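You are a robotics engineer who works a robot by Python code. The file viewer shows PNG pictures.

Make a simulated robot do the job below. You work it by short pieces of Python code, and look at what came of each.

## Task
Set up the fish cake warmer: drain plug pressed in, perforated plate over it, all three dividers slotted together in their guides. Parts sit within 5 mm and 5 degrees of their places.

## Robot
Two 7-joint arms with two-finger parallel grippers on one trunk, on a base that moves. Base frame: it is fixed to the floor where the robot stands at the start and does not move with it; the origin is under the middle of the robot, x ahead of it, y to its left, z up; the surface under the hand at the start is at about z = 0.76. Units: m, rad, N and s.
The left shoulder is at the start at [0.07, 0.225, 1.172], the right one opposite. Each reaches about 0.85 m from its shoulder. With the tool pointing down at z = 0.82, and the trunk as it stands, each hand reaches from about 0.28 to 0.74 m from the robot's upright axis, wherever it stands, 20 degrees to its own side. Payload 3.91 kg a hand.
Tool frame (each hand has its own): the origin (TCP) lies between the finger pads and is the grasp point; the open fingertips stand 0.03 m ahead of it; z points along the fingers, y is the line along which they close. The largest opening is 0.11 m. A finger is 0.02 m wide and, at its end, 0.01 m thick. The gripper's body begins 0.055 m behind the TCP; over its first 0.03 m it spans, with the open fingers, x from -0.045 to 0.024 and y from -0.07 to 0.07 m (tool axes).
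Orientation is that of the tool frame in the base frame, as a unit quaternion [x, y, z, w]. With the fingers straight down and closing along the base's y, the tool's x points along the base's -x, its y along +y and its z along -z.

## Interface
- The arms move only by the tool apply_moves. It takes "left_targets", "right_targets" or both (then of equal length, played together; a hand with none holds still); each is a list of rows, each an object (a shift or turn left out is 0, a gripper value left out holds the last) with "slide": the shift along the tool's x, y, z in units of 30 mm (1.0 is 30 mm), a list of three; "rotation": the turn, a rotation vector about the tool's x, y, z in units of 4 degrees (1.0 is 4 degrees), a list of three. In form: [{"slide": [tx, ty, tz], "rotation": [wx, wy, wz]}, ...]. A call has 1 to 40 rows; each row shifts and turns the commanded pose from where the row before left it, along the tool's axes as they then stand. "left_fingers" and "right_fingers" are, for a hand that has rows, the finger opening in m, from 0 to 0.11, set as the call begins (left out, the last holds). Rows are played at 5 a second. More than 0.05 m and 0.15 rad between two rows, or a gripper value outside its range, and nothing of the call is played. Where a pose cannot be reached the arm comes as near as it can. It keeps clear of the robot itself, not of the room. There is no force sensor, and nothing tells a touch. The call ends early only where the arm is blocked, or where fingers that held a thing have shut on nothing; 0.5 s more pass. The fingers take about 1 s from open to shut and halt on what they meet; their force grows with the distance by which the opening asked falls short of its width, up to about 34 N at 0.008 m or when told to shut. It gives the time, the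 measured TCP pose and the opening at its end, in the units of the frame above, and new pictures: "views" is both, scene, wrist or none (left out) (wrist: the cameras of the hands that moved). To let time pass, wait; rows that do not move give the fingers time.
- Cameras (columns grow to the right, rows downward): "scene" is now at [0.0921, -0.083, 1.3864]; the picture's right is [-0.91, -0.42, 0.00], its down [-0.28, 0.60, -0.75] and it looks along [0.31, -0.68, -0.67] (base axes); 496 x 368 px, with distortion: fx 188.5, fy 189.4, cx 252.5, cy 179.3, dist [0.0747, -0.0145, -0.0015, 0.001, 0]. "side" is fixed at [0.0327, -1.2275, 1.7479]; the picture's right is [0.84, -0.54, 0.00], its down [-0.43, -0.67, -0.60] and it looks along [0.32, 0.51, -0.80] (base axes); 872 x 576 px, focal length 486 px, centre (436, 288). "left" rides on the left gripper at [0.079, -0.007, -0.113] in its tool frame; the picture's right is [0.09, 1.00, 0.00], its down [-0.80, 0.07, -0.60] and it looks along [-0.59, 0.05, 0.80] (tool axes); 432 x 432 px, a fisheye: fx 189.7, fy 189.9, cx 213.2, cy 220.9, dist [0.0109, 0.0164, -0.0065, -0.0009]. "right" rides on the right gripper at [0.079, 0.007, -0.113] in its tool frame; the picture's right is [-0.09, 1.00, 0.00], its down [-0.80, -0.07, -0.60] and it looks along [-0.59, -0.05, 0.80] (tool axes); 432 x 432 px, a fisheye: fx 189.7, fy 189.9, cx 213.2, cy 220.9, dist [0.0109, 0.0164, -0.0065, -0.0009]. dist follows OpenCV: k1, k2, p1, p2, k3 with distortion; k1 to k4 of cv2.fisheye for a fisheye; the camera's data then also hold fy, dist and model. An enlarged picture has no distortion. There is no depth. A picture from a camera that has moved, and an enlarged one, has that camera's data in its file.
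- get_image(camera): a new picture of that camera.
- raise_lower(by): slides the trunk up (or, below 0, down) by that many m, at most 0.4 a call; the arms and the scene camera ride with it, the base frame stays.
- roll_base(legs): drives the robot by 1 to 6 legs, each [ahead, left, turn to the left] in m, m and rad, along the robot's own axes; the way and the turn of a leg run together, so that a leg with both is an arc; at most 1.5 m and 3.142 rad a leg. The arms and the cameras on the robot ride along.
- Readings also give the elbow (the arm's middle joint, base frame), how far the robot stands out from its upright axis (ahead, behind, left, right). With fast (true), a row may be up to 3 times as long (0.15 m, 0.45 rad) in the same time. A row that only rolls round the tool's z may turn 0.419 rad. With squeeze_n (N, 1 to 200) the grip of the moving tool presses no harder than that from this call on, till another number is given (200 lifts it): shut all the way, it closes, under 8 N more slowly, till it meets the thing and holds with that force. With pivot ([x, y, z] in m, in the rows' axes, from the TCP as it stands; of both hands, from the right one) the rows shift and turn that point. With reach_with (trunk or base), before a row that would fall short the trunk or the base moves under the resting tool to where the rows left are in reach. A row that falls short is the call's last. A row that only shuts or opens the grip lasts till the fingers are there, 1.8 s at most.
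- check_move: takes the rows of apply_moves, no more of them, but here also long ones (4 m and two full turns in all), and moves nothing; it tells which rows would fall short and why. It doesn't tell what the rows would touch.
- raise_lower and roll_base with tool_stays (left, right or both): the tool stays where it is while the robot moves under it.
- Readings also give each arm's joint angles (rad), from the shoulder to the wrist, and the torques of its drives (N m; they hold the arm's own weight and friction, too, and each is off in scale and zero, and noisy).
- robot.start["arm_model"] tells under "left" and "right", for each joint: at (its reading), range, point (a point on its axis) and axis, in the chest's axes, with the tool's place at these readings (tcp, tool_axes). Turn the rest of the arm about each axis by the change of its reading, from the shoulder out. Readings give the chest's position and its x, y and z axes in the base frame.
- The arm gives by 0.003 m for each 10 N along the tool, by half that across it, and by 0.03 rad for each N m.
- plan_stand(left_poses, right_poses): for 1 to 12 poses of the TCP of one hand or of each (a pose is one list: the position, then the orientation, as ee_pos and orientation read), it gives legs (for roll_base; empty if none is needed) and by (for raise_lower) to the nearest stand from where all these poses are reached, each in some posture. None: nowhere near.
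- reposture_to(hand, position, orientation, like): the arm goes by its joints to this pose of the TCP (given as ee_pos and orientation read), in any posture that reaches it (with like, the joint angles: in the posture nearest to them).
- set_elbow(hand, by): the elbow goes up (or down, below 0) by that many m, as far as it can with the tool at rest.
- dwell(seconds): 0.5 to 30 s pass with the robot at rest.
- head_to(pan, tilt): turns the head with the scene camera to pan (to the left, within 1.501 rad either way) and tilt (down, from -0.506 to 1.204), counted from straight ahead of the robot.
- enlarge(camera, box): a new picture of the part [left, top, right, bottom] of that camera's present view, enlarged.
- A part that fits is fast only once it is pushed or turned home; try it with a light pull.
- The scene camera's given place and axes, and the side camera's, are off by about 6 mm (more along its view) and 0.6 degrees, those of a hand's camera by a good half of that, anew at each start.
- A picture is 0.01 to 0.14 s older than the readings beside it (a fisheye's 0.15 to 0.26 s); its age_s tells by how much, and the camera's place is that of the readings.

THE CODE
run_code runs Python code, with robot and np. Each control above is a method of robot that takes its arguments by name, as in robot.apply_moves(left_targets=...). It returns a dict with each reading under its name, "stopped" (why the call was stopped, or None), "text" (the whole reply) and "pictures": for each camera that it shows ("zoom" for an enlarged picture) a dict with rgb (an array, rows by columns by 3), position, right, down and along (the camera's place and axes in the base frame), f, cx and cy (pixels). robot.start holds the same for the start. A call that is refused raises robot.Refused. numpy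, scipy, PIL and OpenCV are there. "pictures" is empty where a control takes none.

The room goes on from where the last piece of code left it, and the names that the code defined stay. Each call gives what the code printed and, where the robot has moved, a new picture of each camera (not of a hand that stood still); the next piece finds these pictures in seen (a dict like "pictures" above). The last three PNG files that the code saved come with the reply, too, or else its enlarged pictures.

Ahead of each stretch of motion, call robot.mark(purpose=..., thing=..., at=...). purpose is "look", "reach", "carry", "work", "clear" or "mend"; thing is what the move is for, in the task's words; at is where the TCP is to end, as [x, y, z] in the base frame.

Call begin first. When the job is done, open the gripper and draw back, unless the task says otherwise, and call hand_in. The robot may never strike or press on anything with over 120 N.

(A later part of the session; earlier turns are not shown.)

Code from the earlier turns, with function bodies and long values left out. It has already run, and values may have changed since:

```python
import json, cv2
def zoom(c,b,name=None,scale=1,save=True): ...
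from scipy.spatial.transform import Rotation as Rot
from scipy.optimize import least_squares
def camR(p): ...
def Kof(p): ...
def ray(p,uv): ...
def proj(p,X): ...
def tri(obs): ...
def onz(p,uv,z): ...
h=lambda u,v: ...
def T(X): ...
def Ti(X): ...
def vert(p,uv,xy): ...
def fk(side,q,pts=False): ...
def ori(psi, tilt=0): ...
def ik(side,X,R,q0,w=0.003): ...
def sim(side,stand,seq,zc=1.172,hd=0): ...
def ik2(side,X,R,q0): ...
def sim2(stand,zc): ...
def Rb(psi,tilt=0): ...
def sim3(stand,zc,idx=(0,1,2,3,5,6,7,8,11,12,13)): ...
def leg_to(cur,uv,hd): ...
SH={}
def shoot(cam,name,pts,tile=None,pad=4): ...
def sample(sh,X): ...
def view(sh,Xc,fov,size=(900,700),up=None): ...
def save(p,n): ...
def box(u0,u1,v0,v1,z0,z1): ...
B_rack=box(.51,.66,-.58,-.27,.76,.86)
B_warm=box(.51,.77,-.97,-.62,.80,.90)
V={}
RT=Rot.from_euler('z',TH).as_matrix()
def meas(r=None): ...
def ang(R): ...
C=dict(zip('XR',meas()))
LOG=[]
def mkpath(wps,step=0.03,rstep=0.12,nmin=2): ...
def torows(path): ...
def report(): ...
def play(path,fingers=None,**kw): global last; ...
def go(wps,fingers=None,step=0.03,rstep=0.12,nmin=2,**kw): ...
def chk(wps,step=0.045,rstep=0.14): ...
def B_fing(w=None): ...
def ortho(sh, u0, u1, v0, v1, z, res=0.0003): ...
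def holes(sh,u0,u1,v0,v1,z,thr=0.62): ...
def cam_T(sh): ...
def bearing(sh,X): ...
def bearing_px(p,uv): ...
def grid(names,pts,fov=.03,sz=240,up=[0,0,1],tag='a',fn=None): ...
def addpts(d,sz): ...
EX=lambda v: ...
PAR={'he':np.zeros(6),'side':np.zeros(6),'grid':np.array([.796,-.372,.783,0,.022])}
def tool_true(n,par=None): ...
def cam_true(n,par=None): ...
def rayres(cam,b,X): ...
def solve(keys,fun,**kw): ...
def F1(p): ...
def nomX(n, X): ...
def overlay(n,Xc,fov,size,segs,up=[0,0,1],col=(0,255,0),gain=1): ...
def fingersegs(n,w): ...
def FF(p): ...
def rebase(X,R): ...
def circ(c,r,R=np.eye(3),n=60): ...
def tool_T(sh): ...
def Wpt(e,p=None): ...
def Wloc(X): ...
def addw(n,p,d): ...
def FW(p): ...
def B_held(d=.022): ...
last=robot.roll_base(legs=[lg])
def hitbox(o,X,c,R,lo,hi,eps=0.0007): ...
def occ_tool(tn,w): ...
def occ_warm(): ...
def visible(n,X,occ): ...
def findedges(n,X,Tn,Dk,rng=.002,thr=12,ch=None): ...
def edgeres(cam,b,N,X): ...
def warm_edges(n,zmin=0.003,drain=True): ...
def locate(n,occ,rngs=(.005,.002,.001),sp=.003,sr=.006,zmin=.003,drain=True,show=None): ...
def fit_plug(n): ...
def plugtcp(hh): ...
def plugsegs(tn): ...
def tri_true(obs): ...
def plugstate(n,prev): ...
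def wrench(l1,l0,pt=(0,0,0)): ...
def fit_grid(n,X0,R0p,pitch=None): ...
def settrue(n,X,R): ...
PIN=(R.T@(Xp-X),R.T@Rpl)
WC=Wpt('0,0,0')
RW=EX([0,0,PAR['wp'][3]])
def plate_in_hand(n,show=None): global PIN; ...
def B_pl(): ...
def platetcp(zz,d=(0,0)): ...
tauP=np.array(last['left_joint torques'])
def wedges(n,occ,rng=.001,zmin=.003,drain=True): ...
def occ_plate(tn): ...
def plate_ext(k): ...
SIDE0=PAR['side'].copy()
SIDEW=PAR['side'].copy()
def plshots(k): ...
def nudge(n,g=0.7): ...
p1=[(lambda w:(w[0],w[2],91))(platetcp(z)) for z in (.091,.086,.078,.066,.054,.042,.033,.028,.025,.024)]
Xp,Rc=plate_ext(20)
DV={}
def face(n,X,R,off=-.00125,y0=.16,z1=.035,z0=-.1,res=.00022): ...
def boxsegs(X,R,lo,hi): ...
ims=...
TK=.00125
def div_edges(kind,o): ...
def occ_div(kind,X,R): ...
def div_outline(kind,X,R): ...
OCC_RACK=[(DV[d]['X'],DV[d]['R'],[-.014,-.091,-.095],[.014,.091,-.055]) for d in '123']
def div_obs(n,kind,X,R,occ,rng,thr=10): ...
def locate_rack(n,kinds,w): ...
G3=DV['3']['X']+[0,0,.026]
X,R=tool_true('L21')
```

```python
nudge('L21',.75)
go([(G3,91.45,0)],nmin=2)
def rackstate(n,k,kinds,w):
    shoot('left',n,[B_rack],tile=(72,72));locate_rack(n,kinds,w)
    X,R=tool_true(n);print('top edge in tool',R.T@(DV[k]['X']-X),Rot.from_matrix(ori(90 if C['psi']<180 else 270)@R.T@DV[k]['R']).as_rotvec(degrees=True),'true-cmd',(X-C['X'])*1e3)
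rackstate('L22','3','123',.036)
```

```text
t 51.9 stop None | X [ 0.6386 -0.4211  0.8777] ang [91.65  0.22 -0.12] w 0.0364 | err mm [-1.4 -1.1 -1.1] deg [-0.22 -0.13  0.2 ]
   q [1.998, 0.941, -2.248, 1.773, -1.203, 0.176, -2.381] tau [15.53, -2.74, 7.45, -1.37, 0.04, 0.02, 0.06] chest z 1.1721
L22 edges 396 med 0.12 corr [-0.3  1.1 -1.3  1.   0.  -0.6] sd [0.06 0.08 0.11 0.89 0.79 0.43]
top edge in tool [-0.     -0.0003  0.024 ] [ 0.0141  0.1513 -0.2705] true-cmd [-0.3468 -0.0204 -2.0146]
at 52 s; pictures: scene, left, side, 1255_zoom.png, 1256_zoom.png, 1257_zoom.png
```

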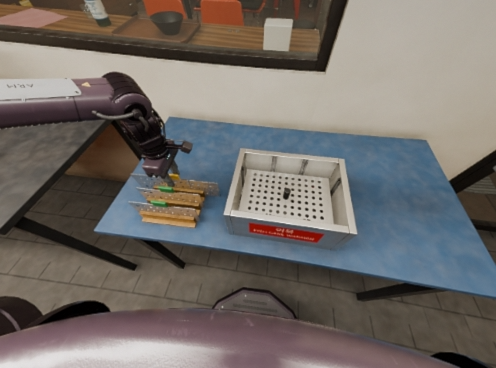

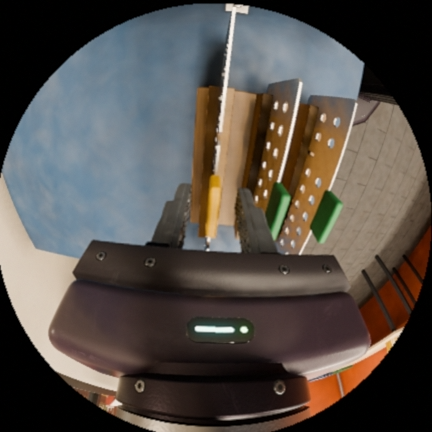

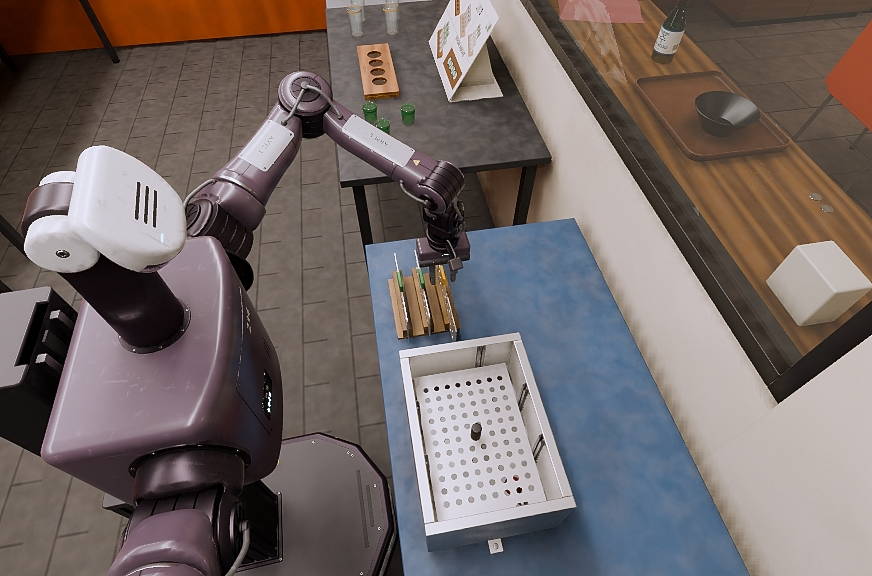

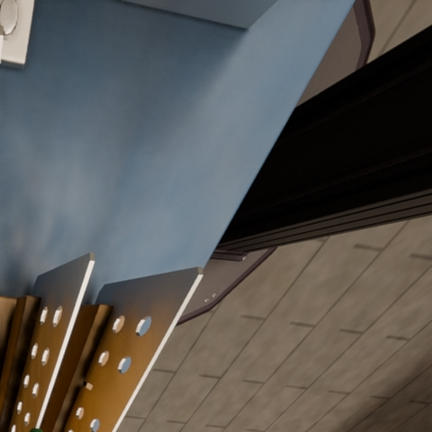

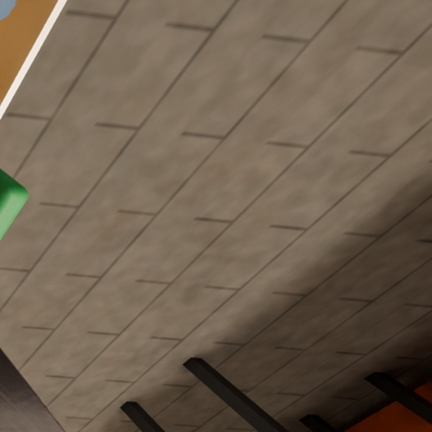

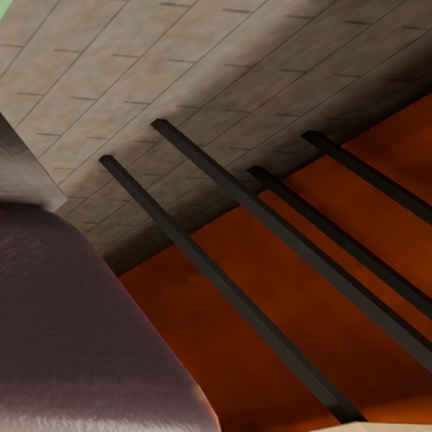

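```python
X,R=tool_true('L22');DIN=[R.T@(DV['3']['X']-X),R.T@DV['3']['R']]
go([(C['X'],C['psi'],C['R'])],fingers=0.0,nmin=1)
assert .004<last['left_gripper_width']<.011
KIND='3';SEAT=dict(X=np.array([.04,0,0]),R=RW,psi=90.5)
def divtcp(zb,d=(0,0)):
    """TCP pose with the divider's lower edge zb over the warmer's floor"""
    R=SEAT['R']@DIN[1].T;return (Wpt(SEAT['X']+[d[0],d[1],zb+.085])-R@DIN[0],SEAT['psi'],R)
robot.mark(purpose='carry',thing='long divider',at=Ti(divtcp(.0255)[0]).tolist())
wps=[(C['X']+[0,0,.05],91.45,0),([.646,-.432,1.005],91.3,0),([.656,-.485,1.05],91,0),([.675,-.72,1.05],90.7,0),divtcp(.114)]
chk(wps+[divtcp(.025)])
go(wps,step=.035);tauD=np.array(last['left_joint torques'])
def divshots(k):
    X,R=meas();c=X+R@DIN[0];Rd=R@DIN[1];L=.15 if KIND=='3' else .105
    Bd=np.array([c+Rd@[0,y,z] for y in np.linspace(-L,L,5) for z in (-.088,.02)]);Bw=np.vstack([B_warm,Bd])
    shoot('left','L%d'%k,[Bw],tile=(72,72));shoot('side','S%d'%k,[Bw]);shoot('scene','H%d'%k,[Bw])
divshots(23);PAR['nH23']=PAR['nH8'].copy()
def divviews(k,X,R):
    for n in ['L%d'%k,'S%d'%k,'H%d'%k]:
        c=X+R@[0,0,-.07]
        if n[0]=='L': c=c+tool_true(n)[1][:,0]*.04
        V['w'+n]=overlay(n,c,.40,(1400,900),div_outline(KIND,X,R),up=[1,0,0]);save(V['w'+n]['ov'],'w'+n)
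X,R=tool_true('L23');divviews(23,X+R@DIN[0],R@DIN[1])
```

```text
t 52.8 stop None | X [ 0.6406 -0.4207  0.8792] ang [91.65  0.09  0.06] w 0.0079 | err mm [ 0.6 -0.7  0.4] deg [-0.1   0.06  0.2 ]
   q [1.998, 0.939, -2.248, 1.768, -1.203, 0.18, -2.386] tau [13.86, -4.22, 7.75, -1.31, 0.44, 0.12, 0.13] chest z 1.1721
every row is in reach
t 56.5 stop None | X [ 0.6824 -0.798   1.0305] ang [90.83 -0.19 -0.13] w 0.0079 | err mm [ 3.7 -2.8 -2.6] deg [0.2  0.03 0.01]
   q [2.206, -0.134, -2.072, 1.278, -1.189, 0.763, -1.777] tau [17.49, 6.0, 6.09, -5.81, 0.18, -0.05, 0.07] chest z 1.1712
at 56 s; pictures: scene, left, side, wL23.png, wS23.png, wH23.png
```

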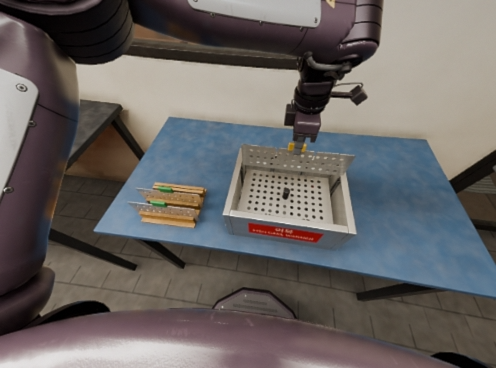

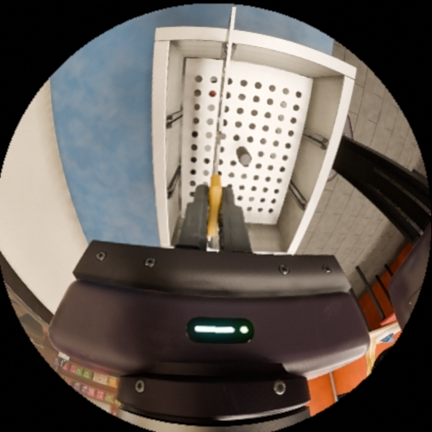

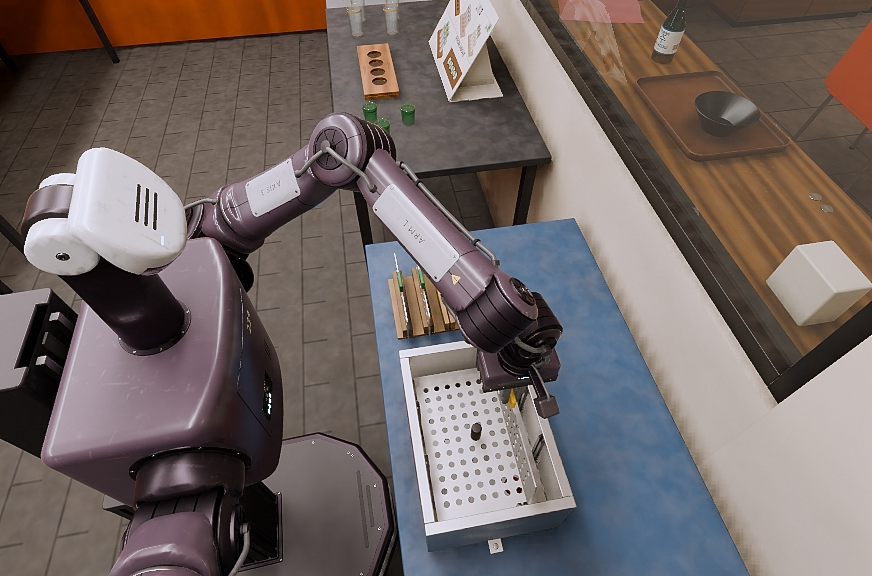

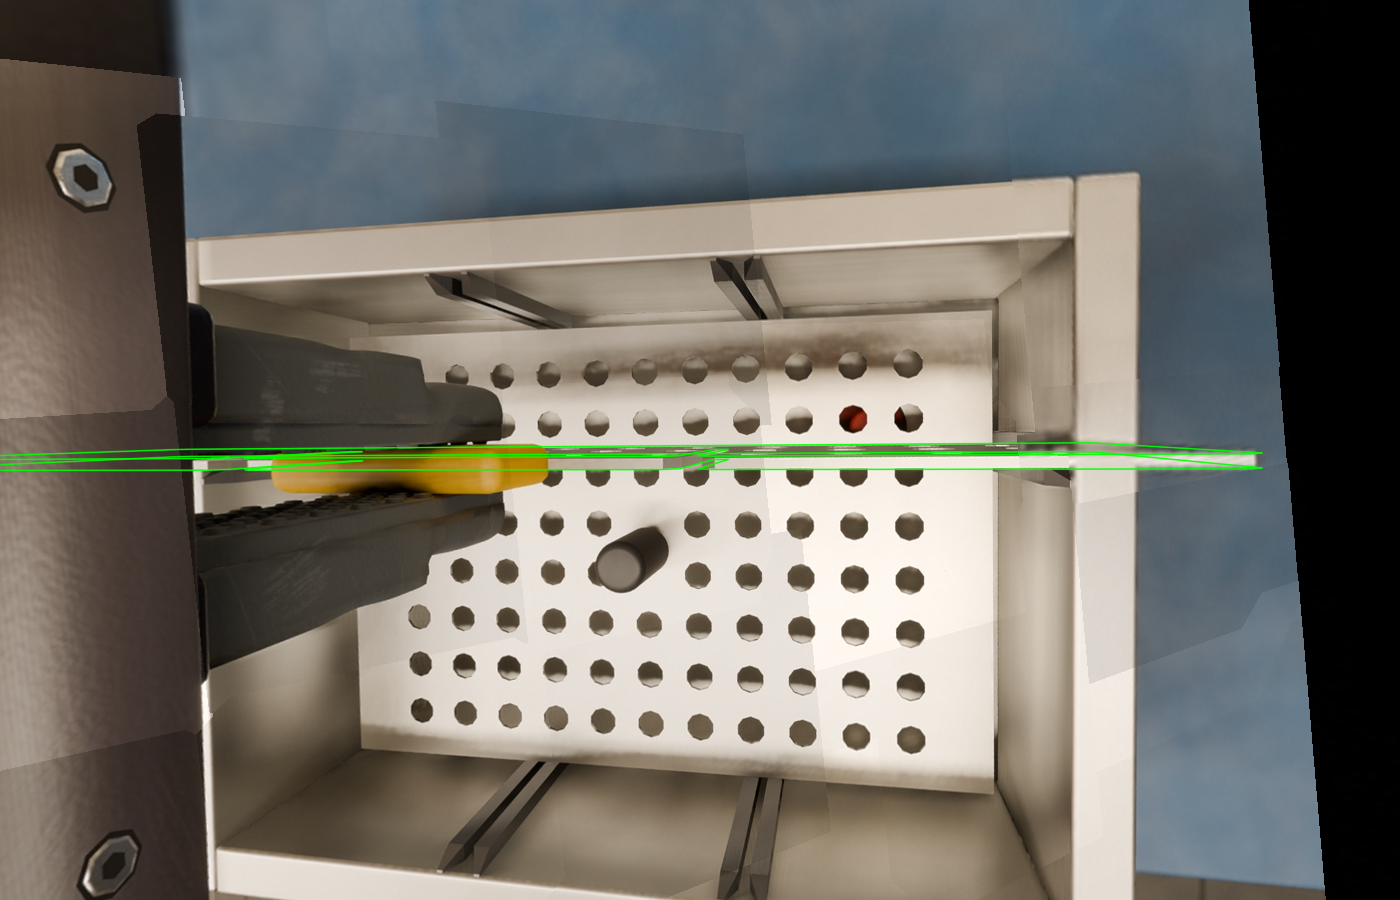

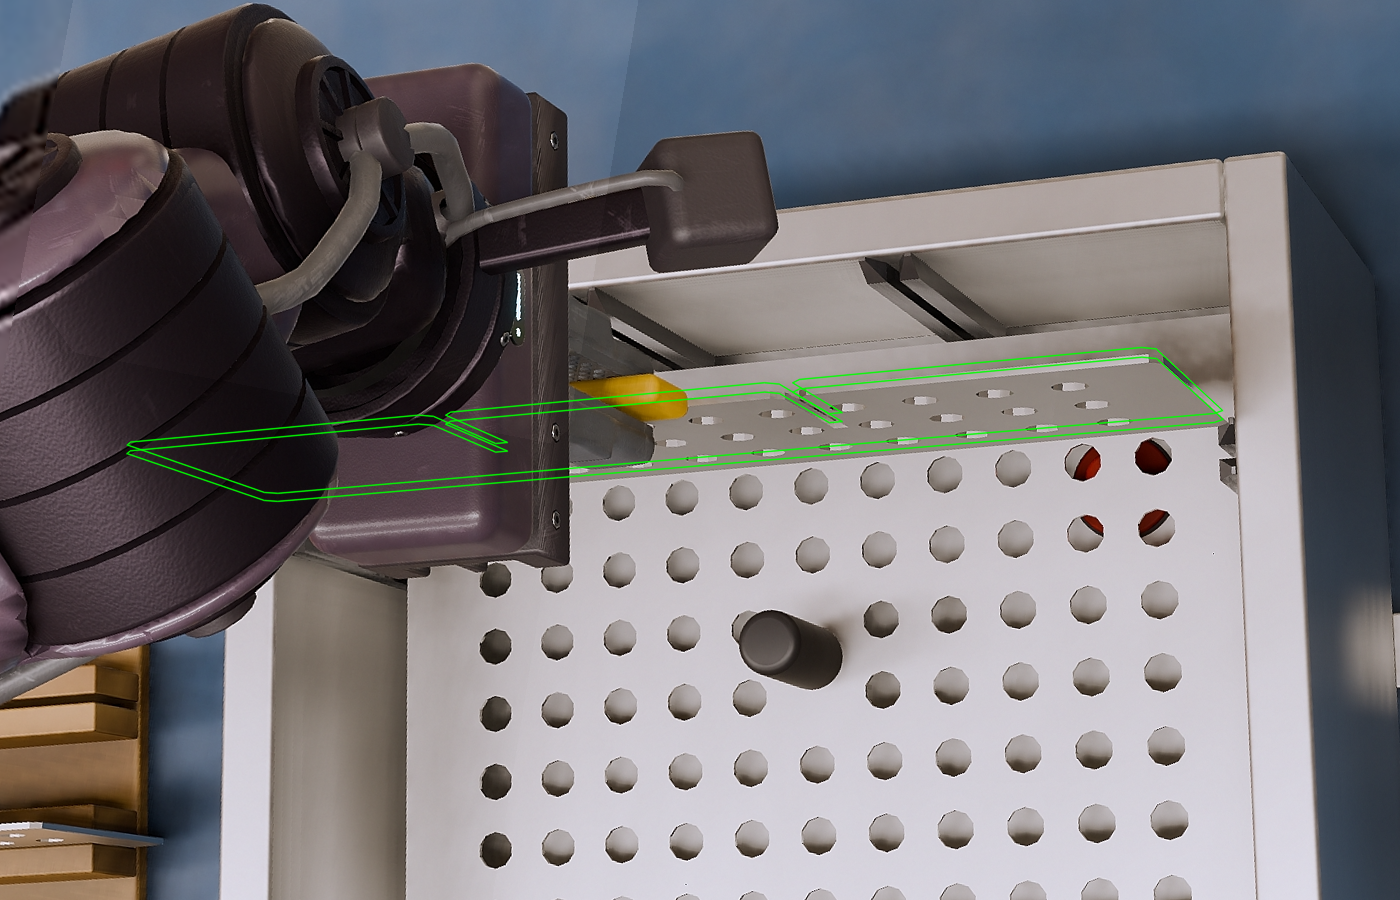

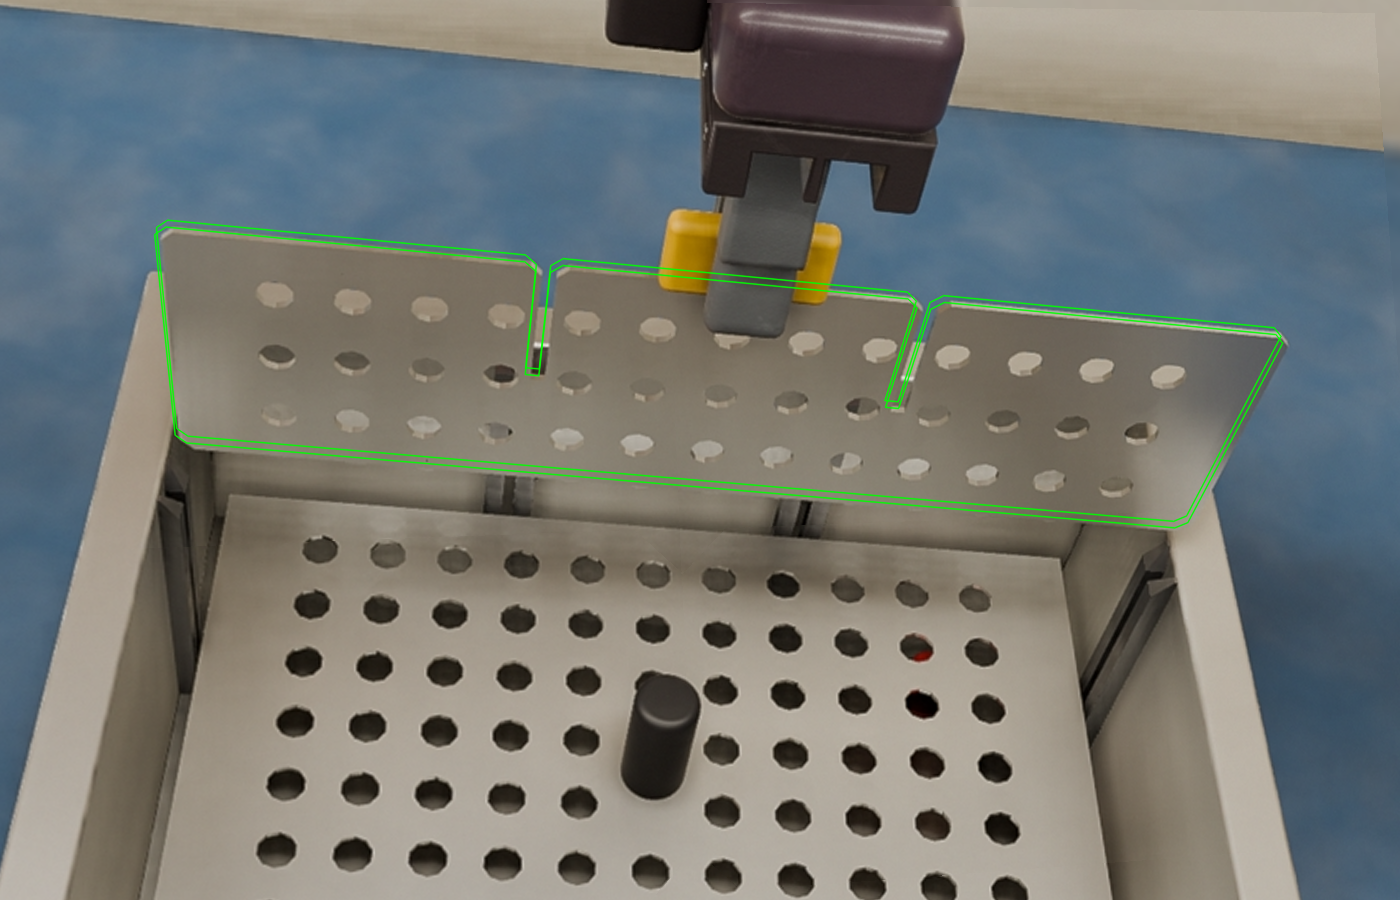

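```python
# the seated plate as an extra landmark
HE_=[]
for i in np.arange(-3.5,4):
    for j in range(-5,6):
        if abs(i)<1 and j==0: continue
        for a in np.radians(np.arange(18,360,90)+36*(j%2)): HE_.append(([i*.022+.0055*np.cos(a),j*.022+.0055*np.sin(a),0],[-np.sin(a),np.cos(a),0],[-np.cos(a),-np.sin(a),0]))
HG,HT,HD=[np.array([x[i] for x in HE_],float) for i in range(3)]
PAR['nH21']=PAR['nH8'].copy();locate('H21',[],rngs=(.002,.001),sp=.01,sr=.02,zmin=.036,drain=False)
PLX,PLR=Xp.copy(),Rc.copy()
for rng in (.002,.001,.0007):
    ob=[]
    for n in ('S21','H21'):
        Xw=PLX+HG@PLR.T;v=visible(n,Xw,occ_warm());i,b,N=findedges(n,Xw[v],HT[v]@PLR.T,HD[v]@PLR.T,rng);ob.append((n,HG[v][i],b,N))
    s=least_squares(lambda e:np.concatenate([edgeres(cam_true(n),b,N,PLX+e[:3]+g@(EX(e[3:])@PLR).T)/(rng/4) for n,g,b,N in ob]),np.zeros(6),x_scale=1e-3,loss='cauchy');PLX,PLR=PLX+s.x[:3],EX(s.x[3:])@PLR
print('plate',Wloc(PLX)*1e3,Rot.from_matrix(RW.T@PLR).as_rotvec(degrees=True))
PLACED={}
def loc2(n,occ,e0,sp,sr,rngs):
    PAR['n'+n]=e0.copy();occ=occ+[b for k,(X,R) in PLACED.items() for b in occ_div(k,X,R)]+[(PLX,PLR,[-.011,-.011,.001],[.011,.011,.046])]
    for rng in rngs:
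        Lp,b,N=wedges(n,occ,rng,zmin=.036,drain=False);Xw=PLX+HG@PLR.T;v=visible(n,Xw,occ+occ_warm())
        i,b2,N2=findedges(n,Xw[v],HT[v]@PLR.T,HD[v]@PLR.T,rng);X=np.vstack([Wpt(Lp),Xw[v][i]]);wt=np.r_[np.ones(len(b)),.4*np.ones(len(b2))];b=np.vstack([b,b2]);N=np.vstack([N,N2])
        s,sd=solve(['n'+n],lambda p:np.r_[wt*edgeres(cam_true(n,p),b,N,X)/(rng/4),(p['n'+n]-e0)/np.r_[[sp]*3,[sr]*3]],loss='cauchy')
    print(n,'edges',len(Lp),len(b2),'med',(np.median(abs(edgeres(cam_true(n),b,N,X)))*1e3).round(2),'corr',((PAR['n'+n]-e0)*1e3).round(1))
def divstate(k,show=True,update=True):
    ln,sn,hn='L%d'%k,'S%d'%k,'H%d'%k;PAR['n'+ln]=np.zeros(6)
    X,R=tool_true(ln);arm=[(X,R,[-.06,-.06,-.3],[.045,.06,-.1]),(X,R,[0,-.025,-.15],[.105,.012,-.095])]
    occ=occ_tool(ln,.008)+occ_div(KIND,X+R@DIN[0],R@DIN[1])
    loc2(ln,occ,np.zeros(6),.003,.004,(.004,.0015,.0008));loc2(hn,occ+arm,PAR['nH8'],.002,.002,(.002,.0008))
    X,R=tool_true(ln);X0,R0p=X+R@DIN[0],R@DIN[1];e0=np.zeros(6)
    def rep(t,Xd,Rd):
        L=.148 if KIND=='3' else .103
        print(t,'top',((Wloc(Xd)-SEAT['X'])*1e3).round(1),'lower ends',[((Wloc(Xd+Rd@[0,y,-.085])-SEAT['X']-RW.T@SEAT['R']@[0,y,0])*1e3).round(1) for y in (L,-L)],'deg',Rot.from_matrix(Rd@SEAT['R'].T).as_rotvec(degrees=True).round(2))
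    rep('by hand',X0,R0p)
    for rng in (.0015,.001,.0007):
        Xd,Rd=X0+e0[:3],EX(e0[3:])@R0p;oc=occ_tool(ln,.008)+occ_warm()+[b for j,(X_,R_) in PLACED.items() for b in occ_div(j,X_,R_)]
        ob=[(n,)+div_obs(n,KIND,Xd,Rd,oc+([] if n==ln else arm),rng)[:3] for n in (ln,sn,hn)]
        s=least_squares(lambda e:np.concatenate([edgeres(cam_true(n),b,N,X0+e[:3]+g@(EX(e[3:])@R0p).T)/(rng/4) for n,g,b,N in ob]+[e/np.r_[[.001]*3,[.005]*3]]),e0,x_scale=1e-3,loss='cauchy');e0=s.x
    Xd,Rd=X0+e0[:3],EX(e0[3:])@R0p;rep('by fit ',Xd,Rd);print('  edges',[len(o[1]) for o in ob],'med',(np.median(abs(s.fun))*rng/4*1e3).round(2),'true-cmd',((X-C['X'])*1e3).round(1),Rot.from_matrix(R@C['R'].T).as_rotvec(degrees=True).round(2))
    if update: DIN[:]=[R.T@(Xd-X),R.T@Rd]
    if show: divviews(k,Xd,Rd)
    return Xd,Rd
Xd,Rd=divstate(23)
```

```text
H21 edges 132 of 161 rms mm 0.07 med 0.04 corr [10.1 -0.5  2.2 -1.9  4.2  7.6] sd [0.81 0.6  0.52 0.89 1.45 0.52]
plate [-1.612  -0.5519 25.6413] [0.0287 0.0297 0.2851]
L23 edges 158 262 med 0.12 corr [-2.5 -1.2  0.3  1.9 -4.3  1.5]
H23 edges 75 295 med 0.09 corr [-0.9 -0.3 -0.3  0.6 -1.5 -0.4]
by hand top [  3.5  -3.3 197.2] lower ends [array([  3.8,  -3.1, 112.6]), array([  3.8,  -3.1, 111.8])] deg [ 0.15 -0.23  0.01]
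by fit  top [  3.8  -3.7 197.2] lower ends [array([  4. ,  -3.6, 112.3]), array([  4.1,  -3.6, 112.1])] deg [ 0.04 -0.16  0.02]
  edges [88, 255, 398] med 0.14 true-cmd [ 3.4 -3.3 -1.8] [ 0.15 -0.23  0.01]
at 56 s; pictures: wL23.png, wS23.png, wH23.png
```

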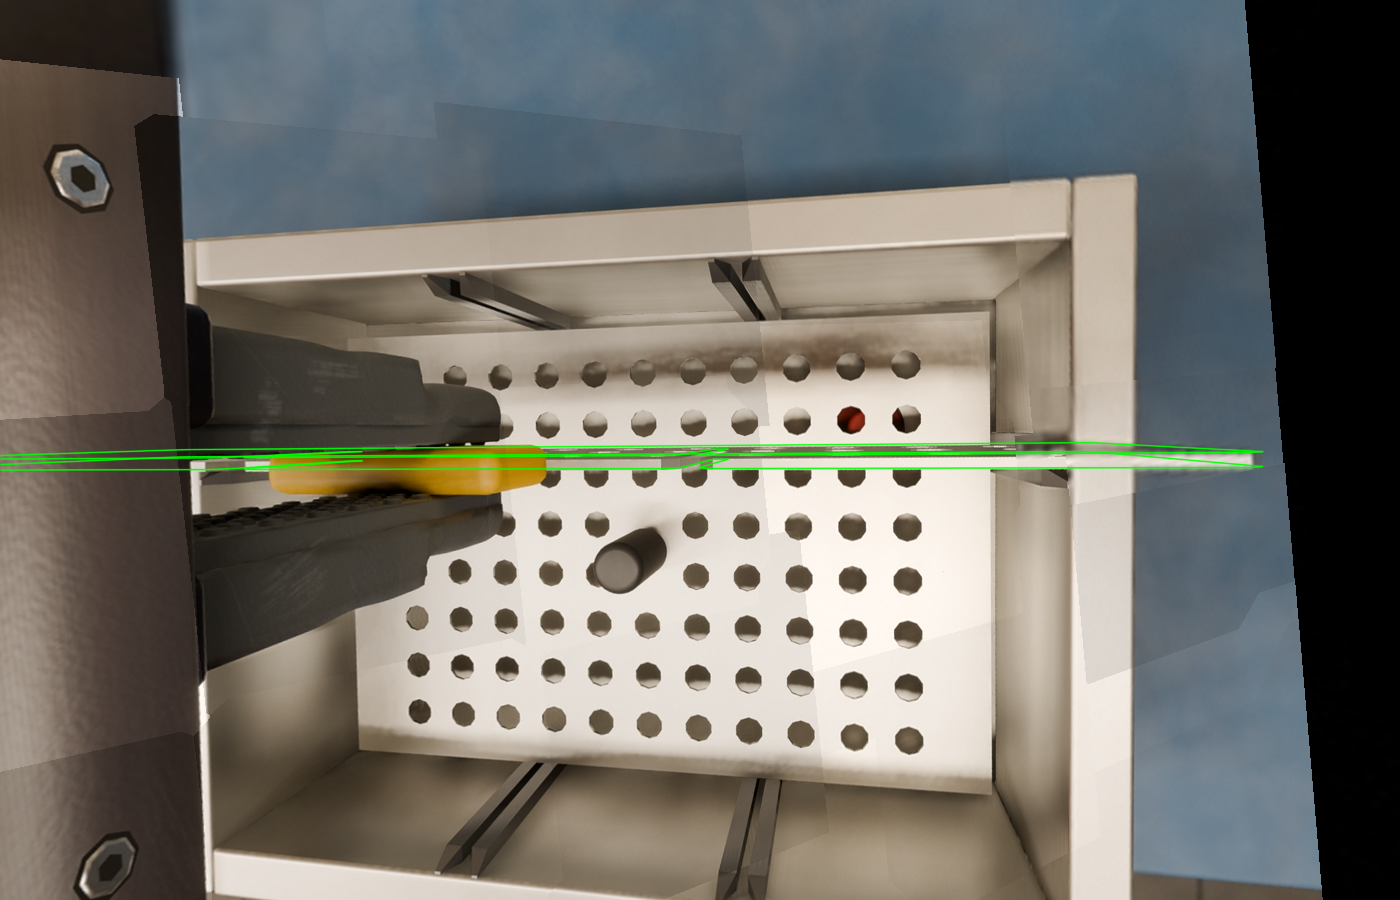

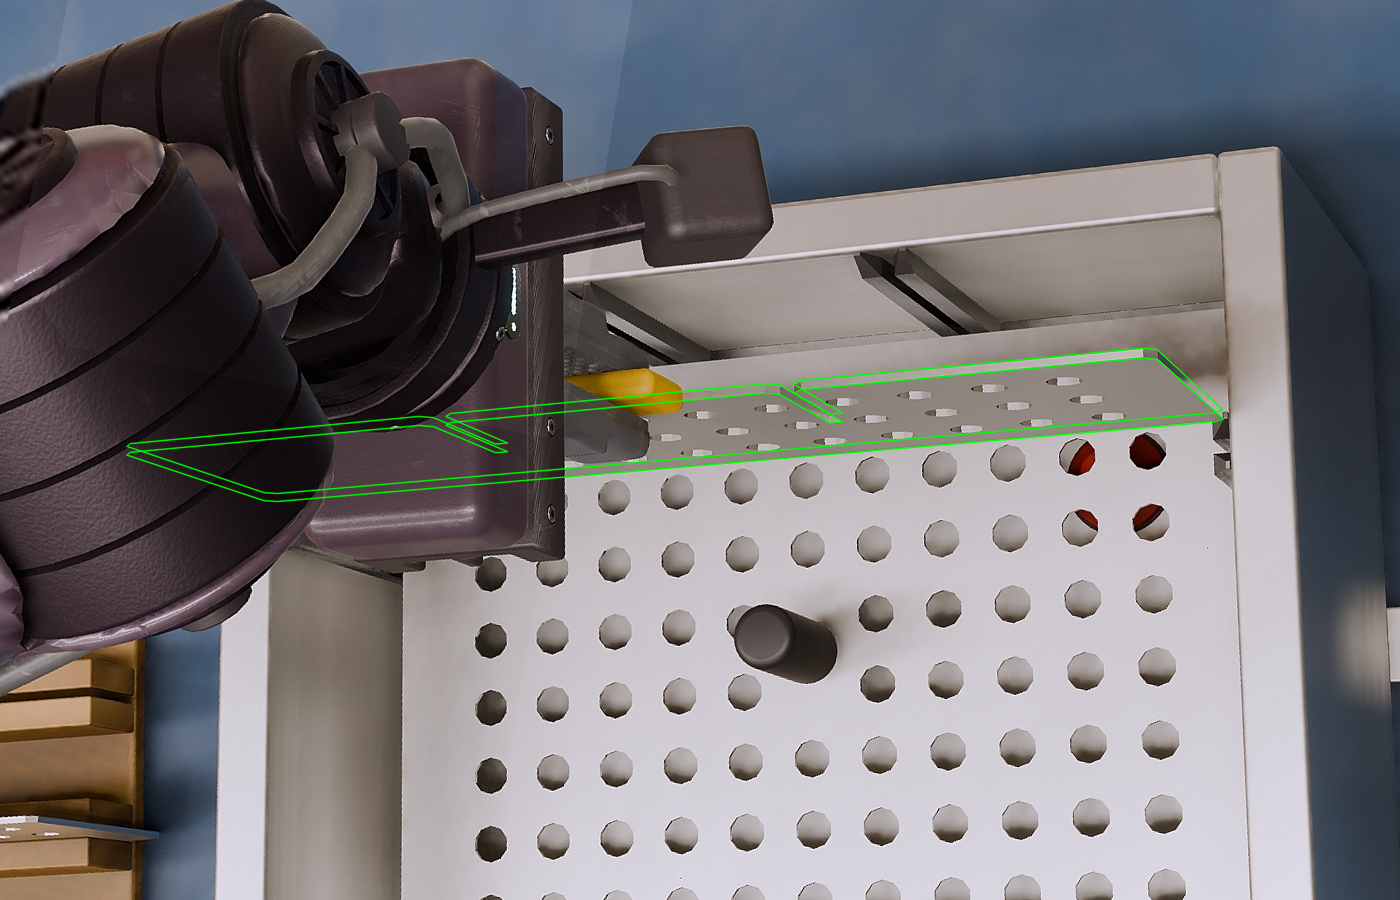

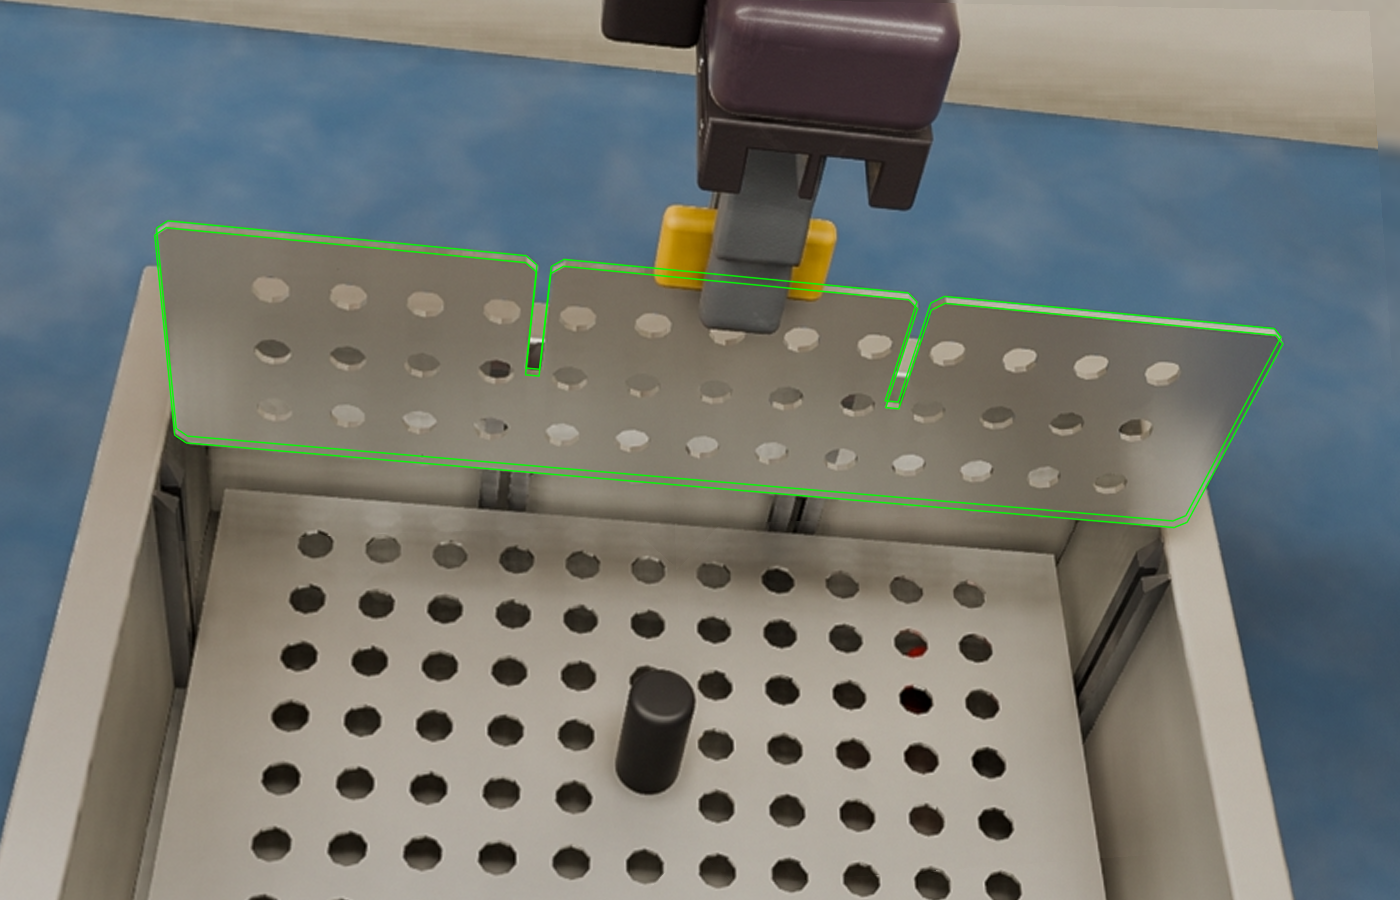

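```python
def dpath(zs,d=(0,0)): return [(lambda w:(w[0],w[2],w[1]))(divtcp(z,d)) for z in zs]
nudge('L23',.8)
play(dpath([.109,.105,.100,.095]))
divshots(24);Xd,Rd=divstate(24,show=False);wrench(last,tauD,np.array([0,0,.11]))
save(overlay('H24',Xd+[0,0,-.07],.40,(1400,700),[],up=[1,0,0])['ov'],'a')
```

```text
t 57.6 stop None | X [ 0.6782 -0.795   1.0157] ang [90.83 -0.03 -0.16] w 0.0079 | err mm [-0.1 -0.2  1.6] deg [-0.06  0.06  0.03]
   q [2.182, -0.11, -2.063, 1.326, -1.171, 0.714, -1.747] tau [18.02, 5.65, 6.1, -5.6, 0.11, 0.07, 0.09] chest z 1.1712
L24 edges 140 250 med 0.12 corr [-1.2 -1.7  1.4 -0.2 -5.8 -1.1]
H24 edges 101 295 med 0.08 corr [-0.6 -0.1 -0.1  0.5 -0.8 -0.5]
by hand top [ -1.1  -0.7 182.2] lower ends [array([-0.7, -0.7, 97.2]), array([-0.6, -0.7, 97.3])] deg [-0.01 -0.27  0.04]
by fit  top [ -0.8  -0.1 181.8] lower ends [array([-0.7, -0.1, 96.8]), array([-0.6, -0.1, 96.7])] deg [ 0.01 -0.08  0.03]
  edges [75, 255, 350] med 0.12 true-cmd [-1.2 -0.7  2.2] [-0.01 -0.27  0.04]
wrench on tool [ 0.77  0.42 -0.79 -0.25  0.1  -0.01] | force only [ 0.5 -0.2 -0.6] chi2 [1.6]
at 58 s; pictures: scene, left, side, a.png
```

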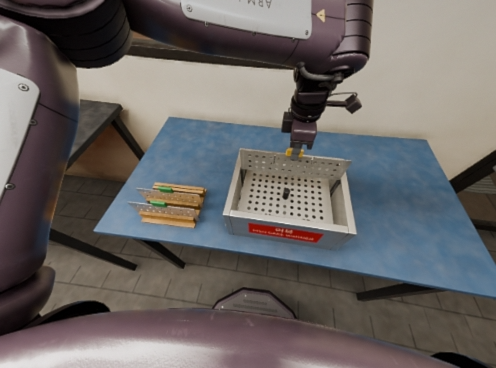

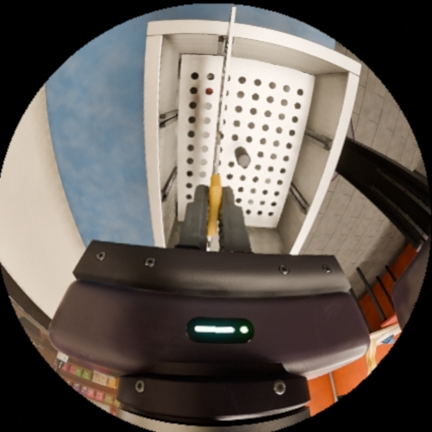

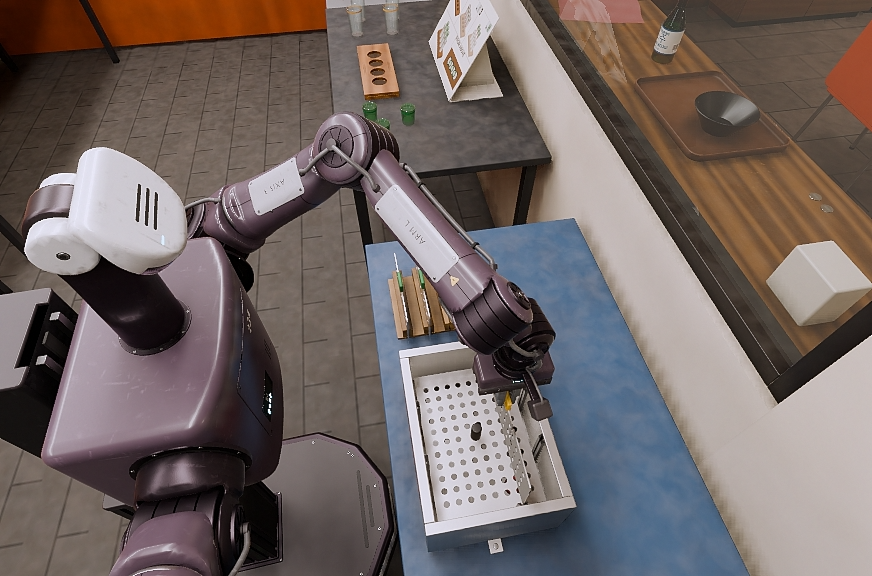

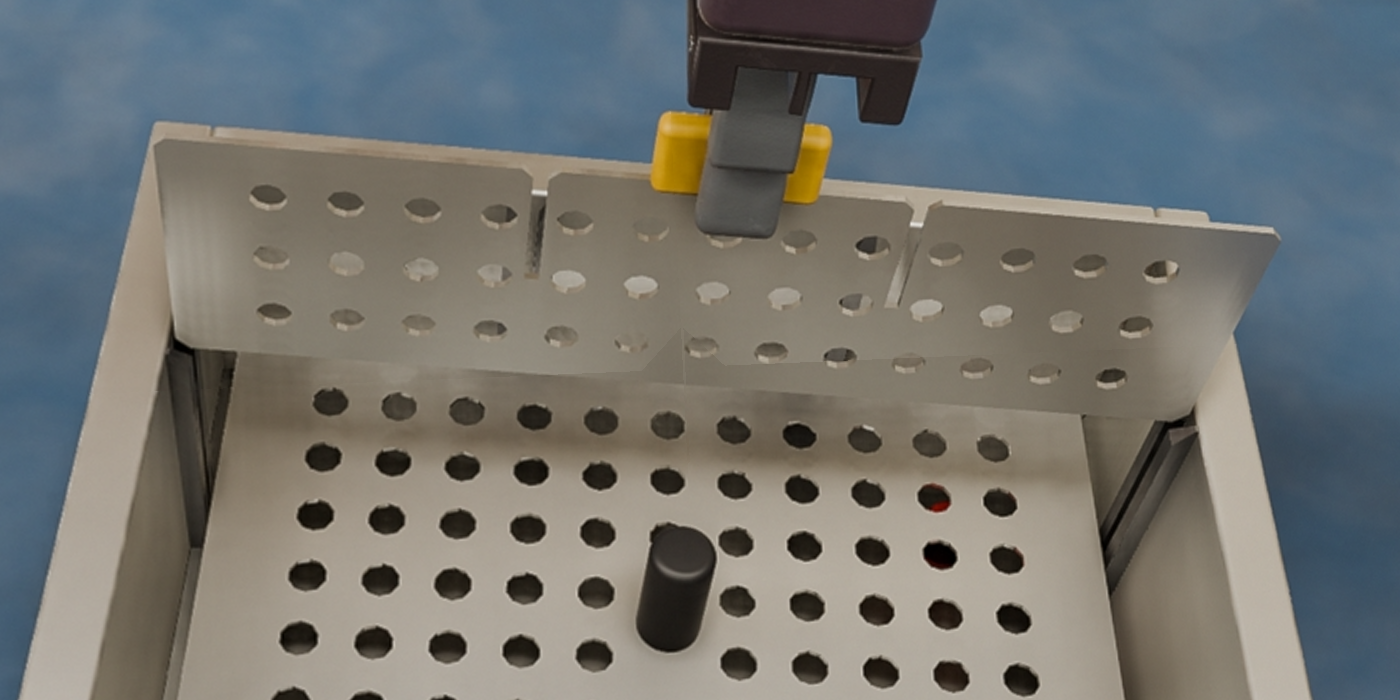

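```python
nudge('L24',.7)
play(dpath([.092,.087,.082,.075,.064,.052,.041,.033]))
divshots(25);Xd,Rd=divstate(25,show=False);wrench(last,tauD,np.array([0,0,.11]))
save(overlay('H25',Xd+[0,0,-.05],.40,(1400,700),[],up=[1,0,0])['ov'],'a');save(overlay('L25',Xd+[0,-.06,-.02],.30,(1400,700),[],up=[1,0,0])['ov'],'b')
```

```text
t 59.6 stop None | X [ 0.6783 -0.7947  0.9522] ang [90.73 -0.13 -0.22] w 0.0079 | err mm [ 0.3  0.7 -0.3] deg [ 0.06  0.19 -0.07]
   q [2.061, -0.112, -2.098, 1.354, -1.096, 0.586, -1.702] tau [18.05, 4.39, 6.74, -3.81, -0.07, 0.46, 0.17] chest z 1.1712
L25 edges 100 246 med 0.12 corr [-2.1  0.3  0.9 -1.8 -1.9 -0.7]
H25 edges 96 207 med 0.07 corr [-0.5 -0.  -0.1  0.4 -0.6 -0.3]
by hand top [ -0.4   1.3 118.6] lower ends [array([ 0. ,  1.3, 33.7]), array([-0.6,  1.3, 33.5])] deg [ 0.04 -0.07 -0.12]
by fit  top [ -0.9   0.6 117.2] lower ends [array([-0.5,  0.8, 32.5]), array([-0.8,  0.8, 31.8])] deg [ 0.14 -0.22 -0.06]
  edges [77, 240, 471] med 0.1 true-cmd [-0.4  1.3  0.6] [ 0.04 -0.07 -0.12]
wrench on tool [ 7.97 -0.69 -1.68  0.13  1.89 -0.08] | force only [ 2.5 -0.3 -0.2] chi2 [28.2]
at 60 s; pictures: scene, left, side, a.png, b.png
```

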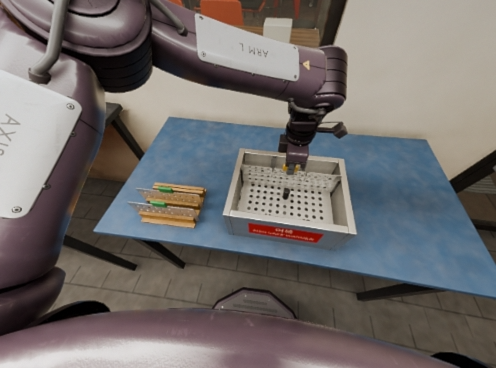

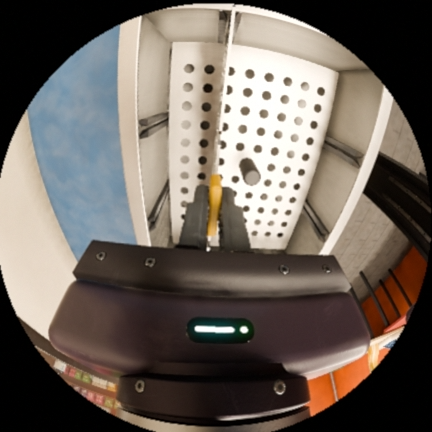

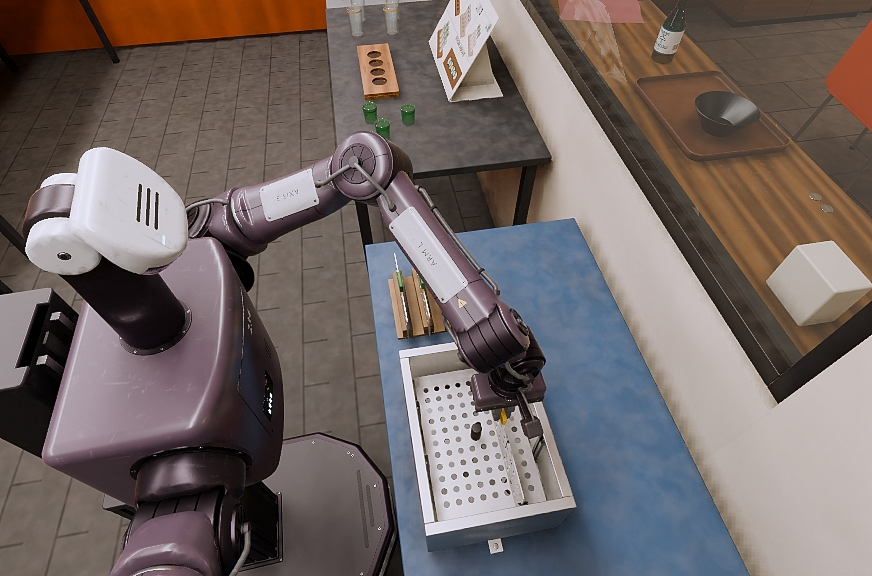

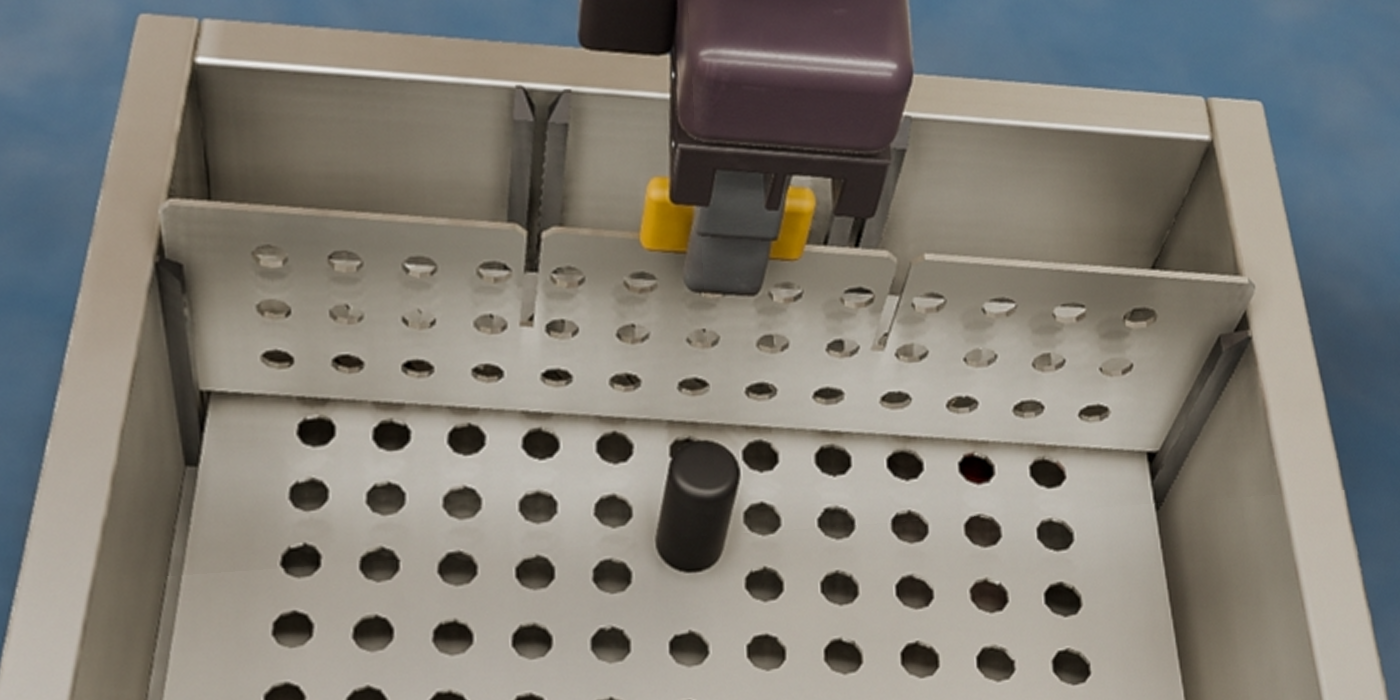

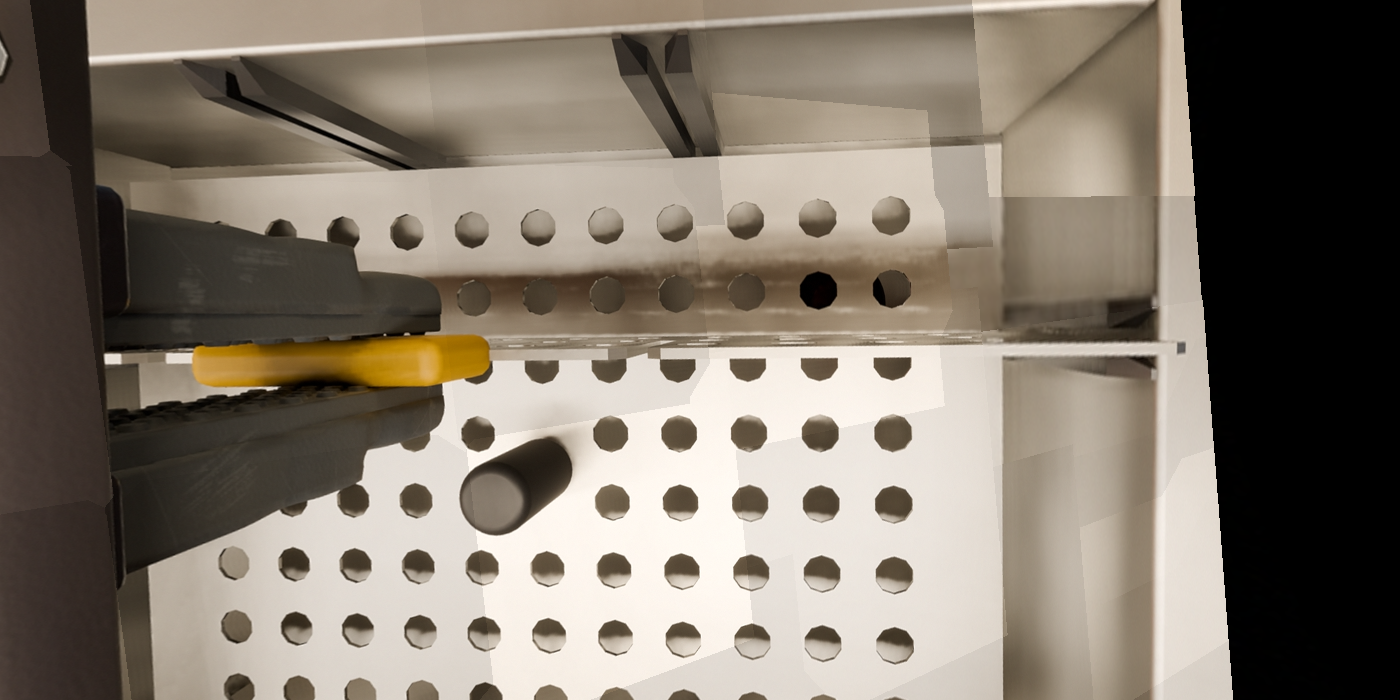

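```python
X,R=tool_true('L25');dl=divtcp(.0255)[0]-X;print(dl)
c0=C['X'].copy()
play([(c0+[.0004,-.0005,-.004],C['R'],C['psi']),(c0+[.0004,-.0005,-.007],C['R'],C['psi']),(c0+[.0004,-.0005,-.009],C['R'],C['psi'])])
divshots(26);Xd,Rd=divstate(26,show=False);wrench(last,LOG[-2][1],np.array([0,0,.11]))
save(overlay('H26',Xd+[0,0,-.05],.40,(1400,700),div_outline('3',Xd,Rd),up=[1,0,0])['ov'],'a')
```

```text
[ 0.001  -0.0005 -0.0067]
t 60.5 stop None | X [ 0.6783 -0.7947  0.9463] ang [90.82  0.06 -0.1 ] w 0.0079 | err mm [-0.1  1.2  2.8] deg [-0.14  0.32  0.02]
   q [2.044, -0.115, -2.105, 1.344, -1.089, 0.581, -1.703] tau [14.77, 2.73, 5.02, -4.3, 0.05, 0.23, 0.36] chest z 1.1718
L26 edges 105 242 med 0.14 corr [-0.6 -0.4 -0.8 -2.  -1.4  1.2]
H26 edges 99 206 med 0.07 corr [-0.4 -0.1 -0.2  0.4 -0.6 -0.2]
by hand top [ -0.6   0.2 109.2] lower ends [array([-0.8,  0.1, 24.1]), array([-0.6,  0.1, 24.3])] deg [-0.04  0.06  0.03]
by fit  top [ -0.8   0.3 111.2] lower ends [array([-0.7,  0.3, 26.1]), array([-0.6,  0.3, 26.3])] deg [-0.04 -0.09  0.04]
  edges [72, 228, 414] med 0.09 true-cmd [-0.4  1.5  1.7] [-0.14  0.22 -0.03]
wrench on tool [-9.71  7.61  8.6  -2.82 -2.76 -0.2 ] | force only [-1.4  0.4  6.8] chi2 [29.8]
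at 61 s; pictures: scene, left, side, a.png
```

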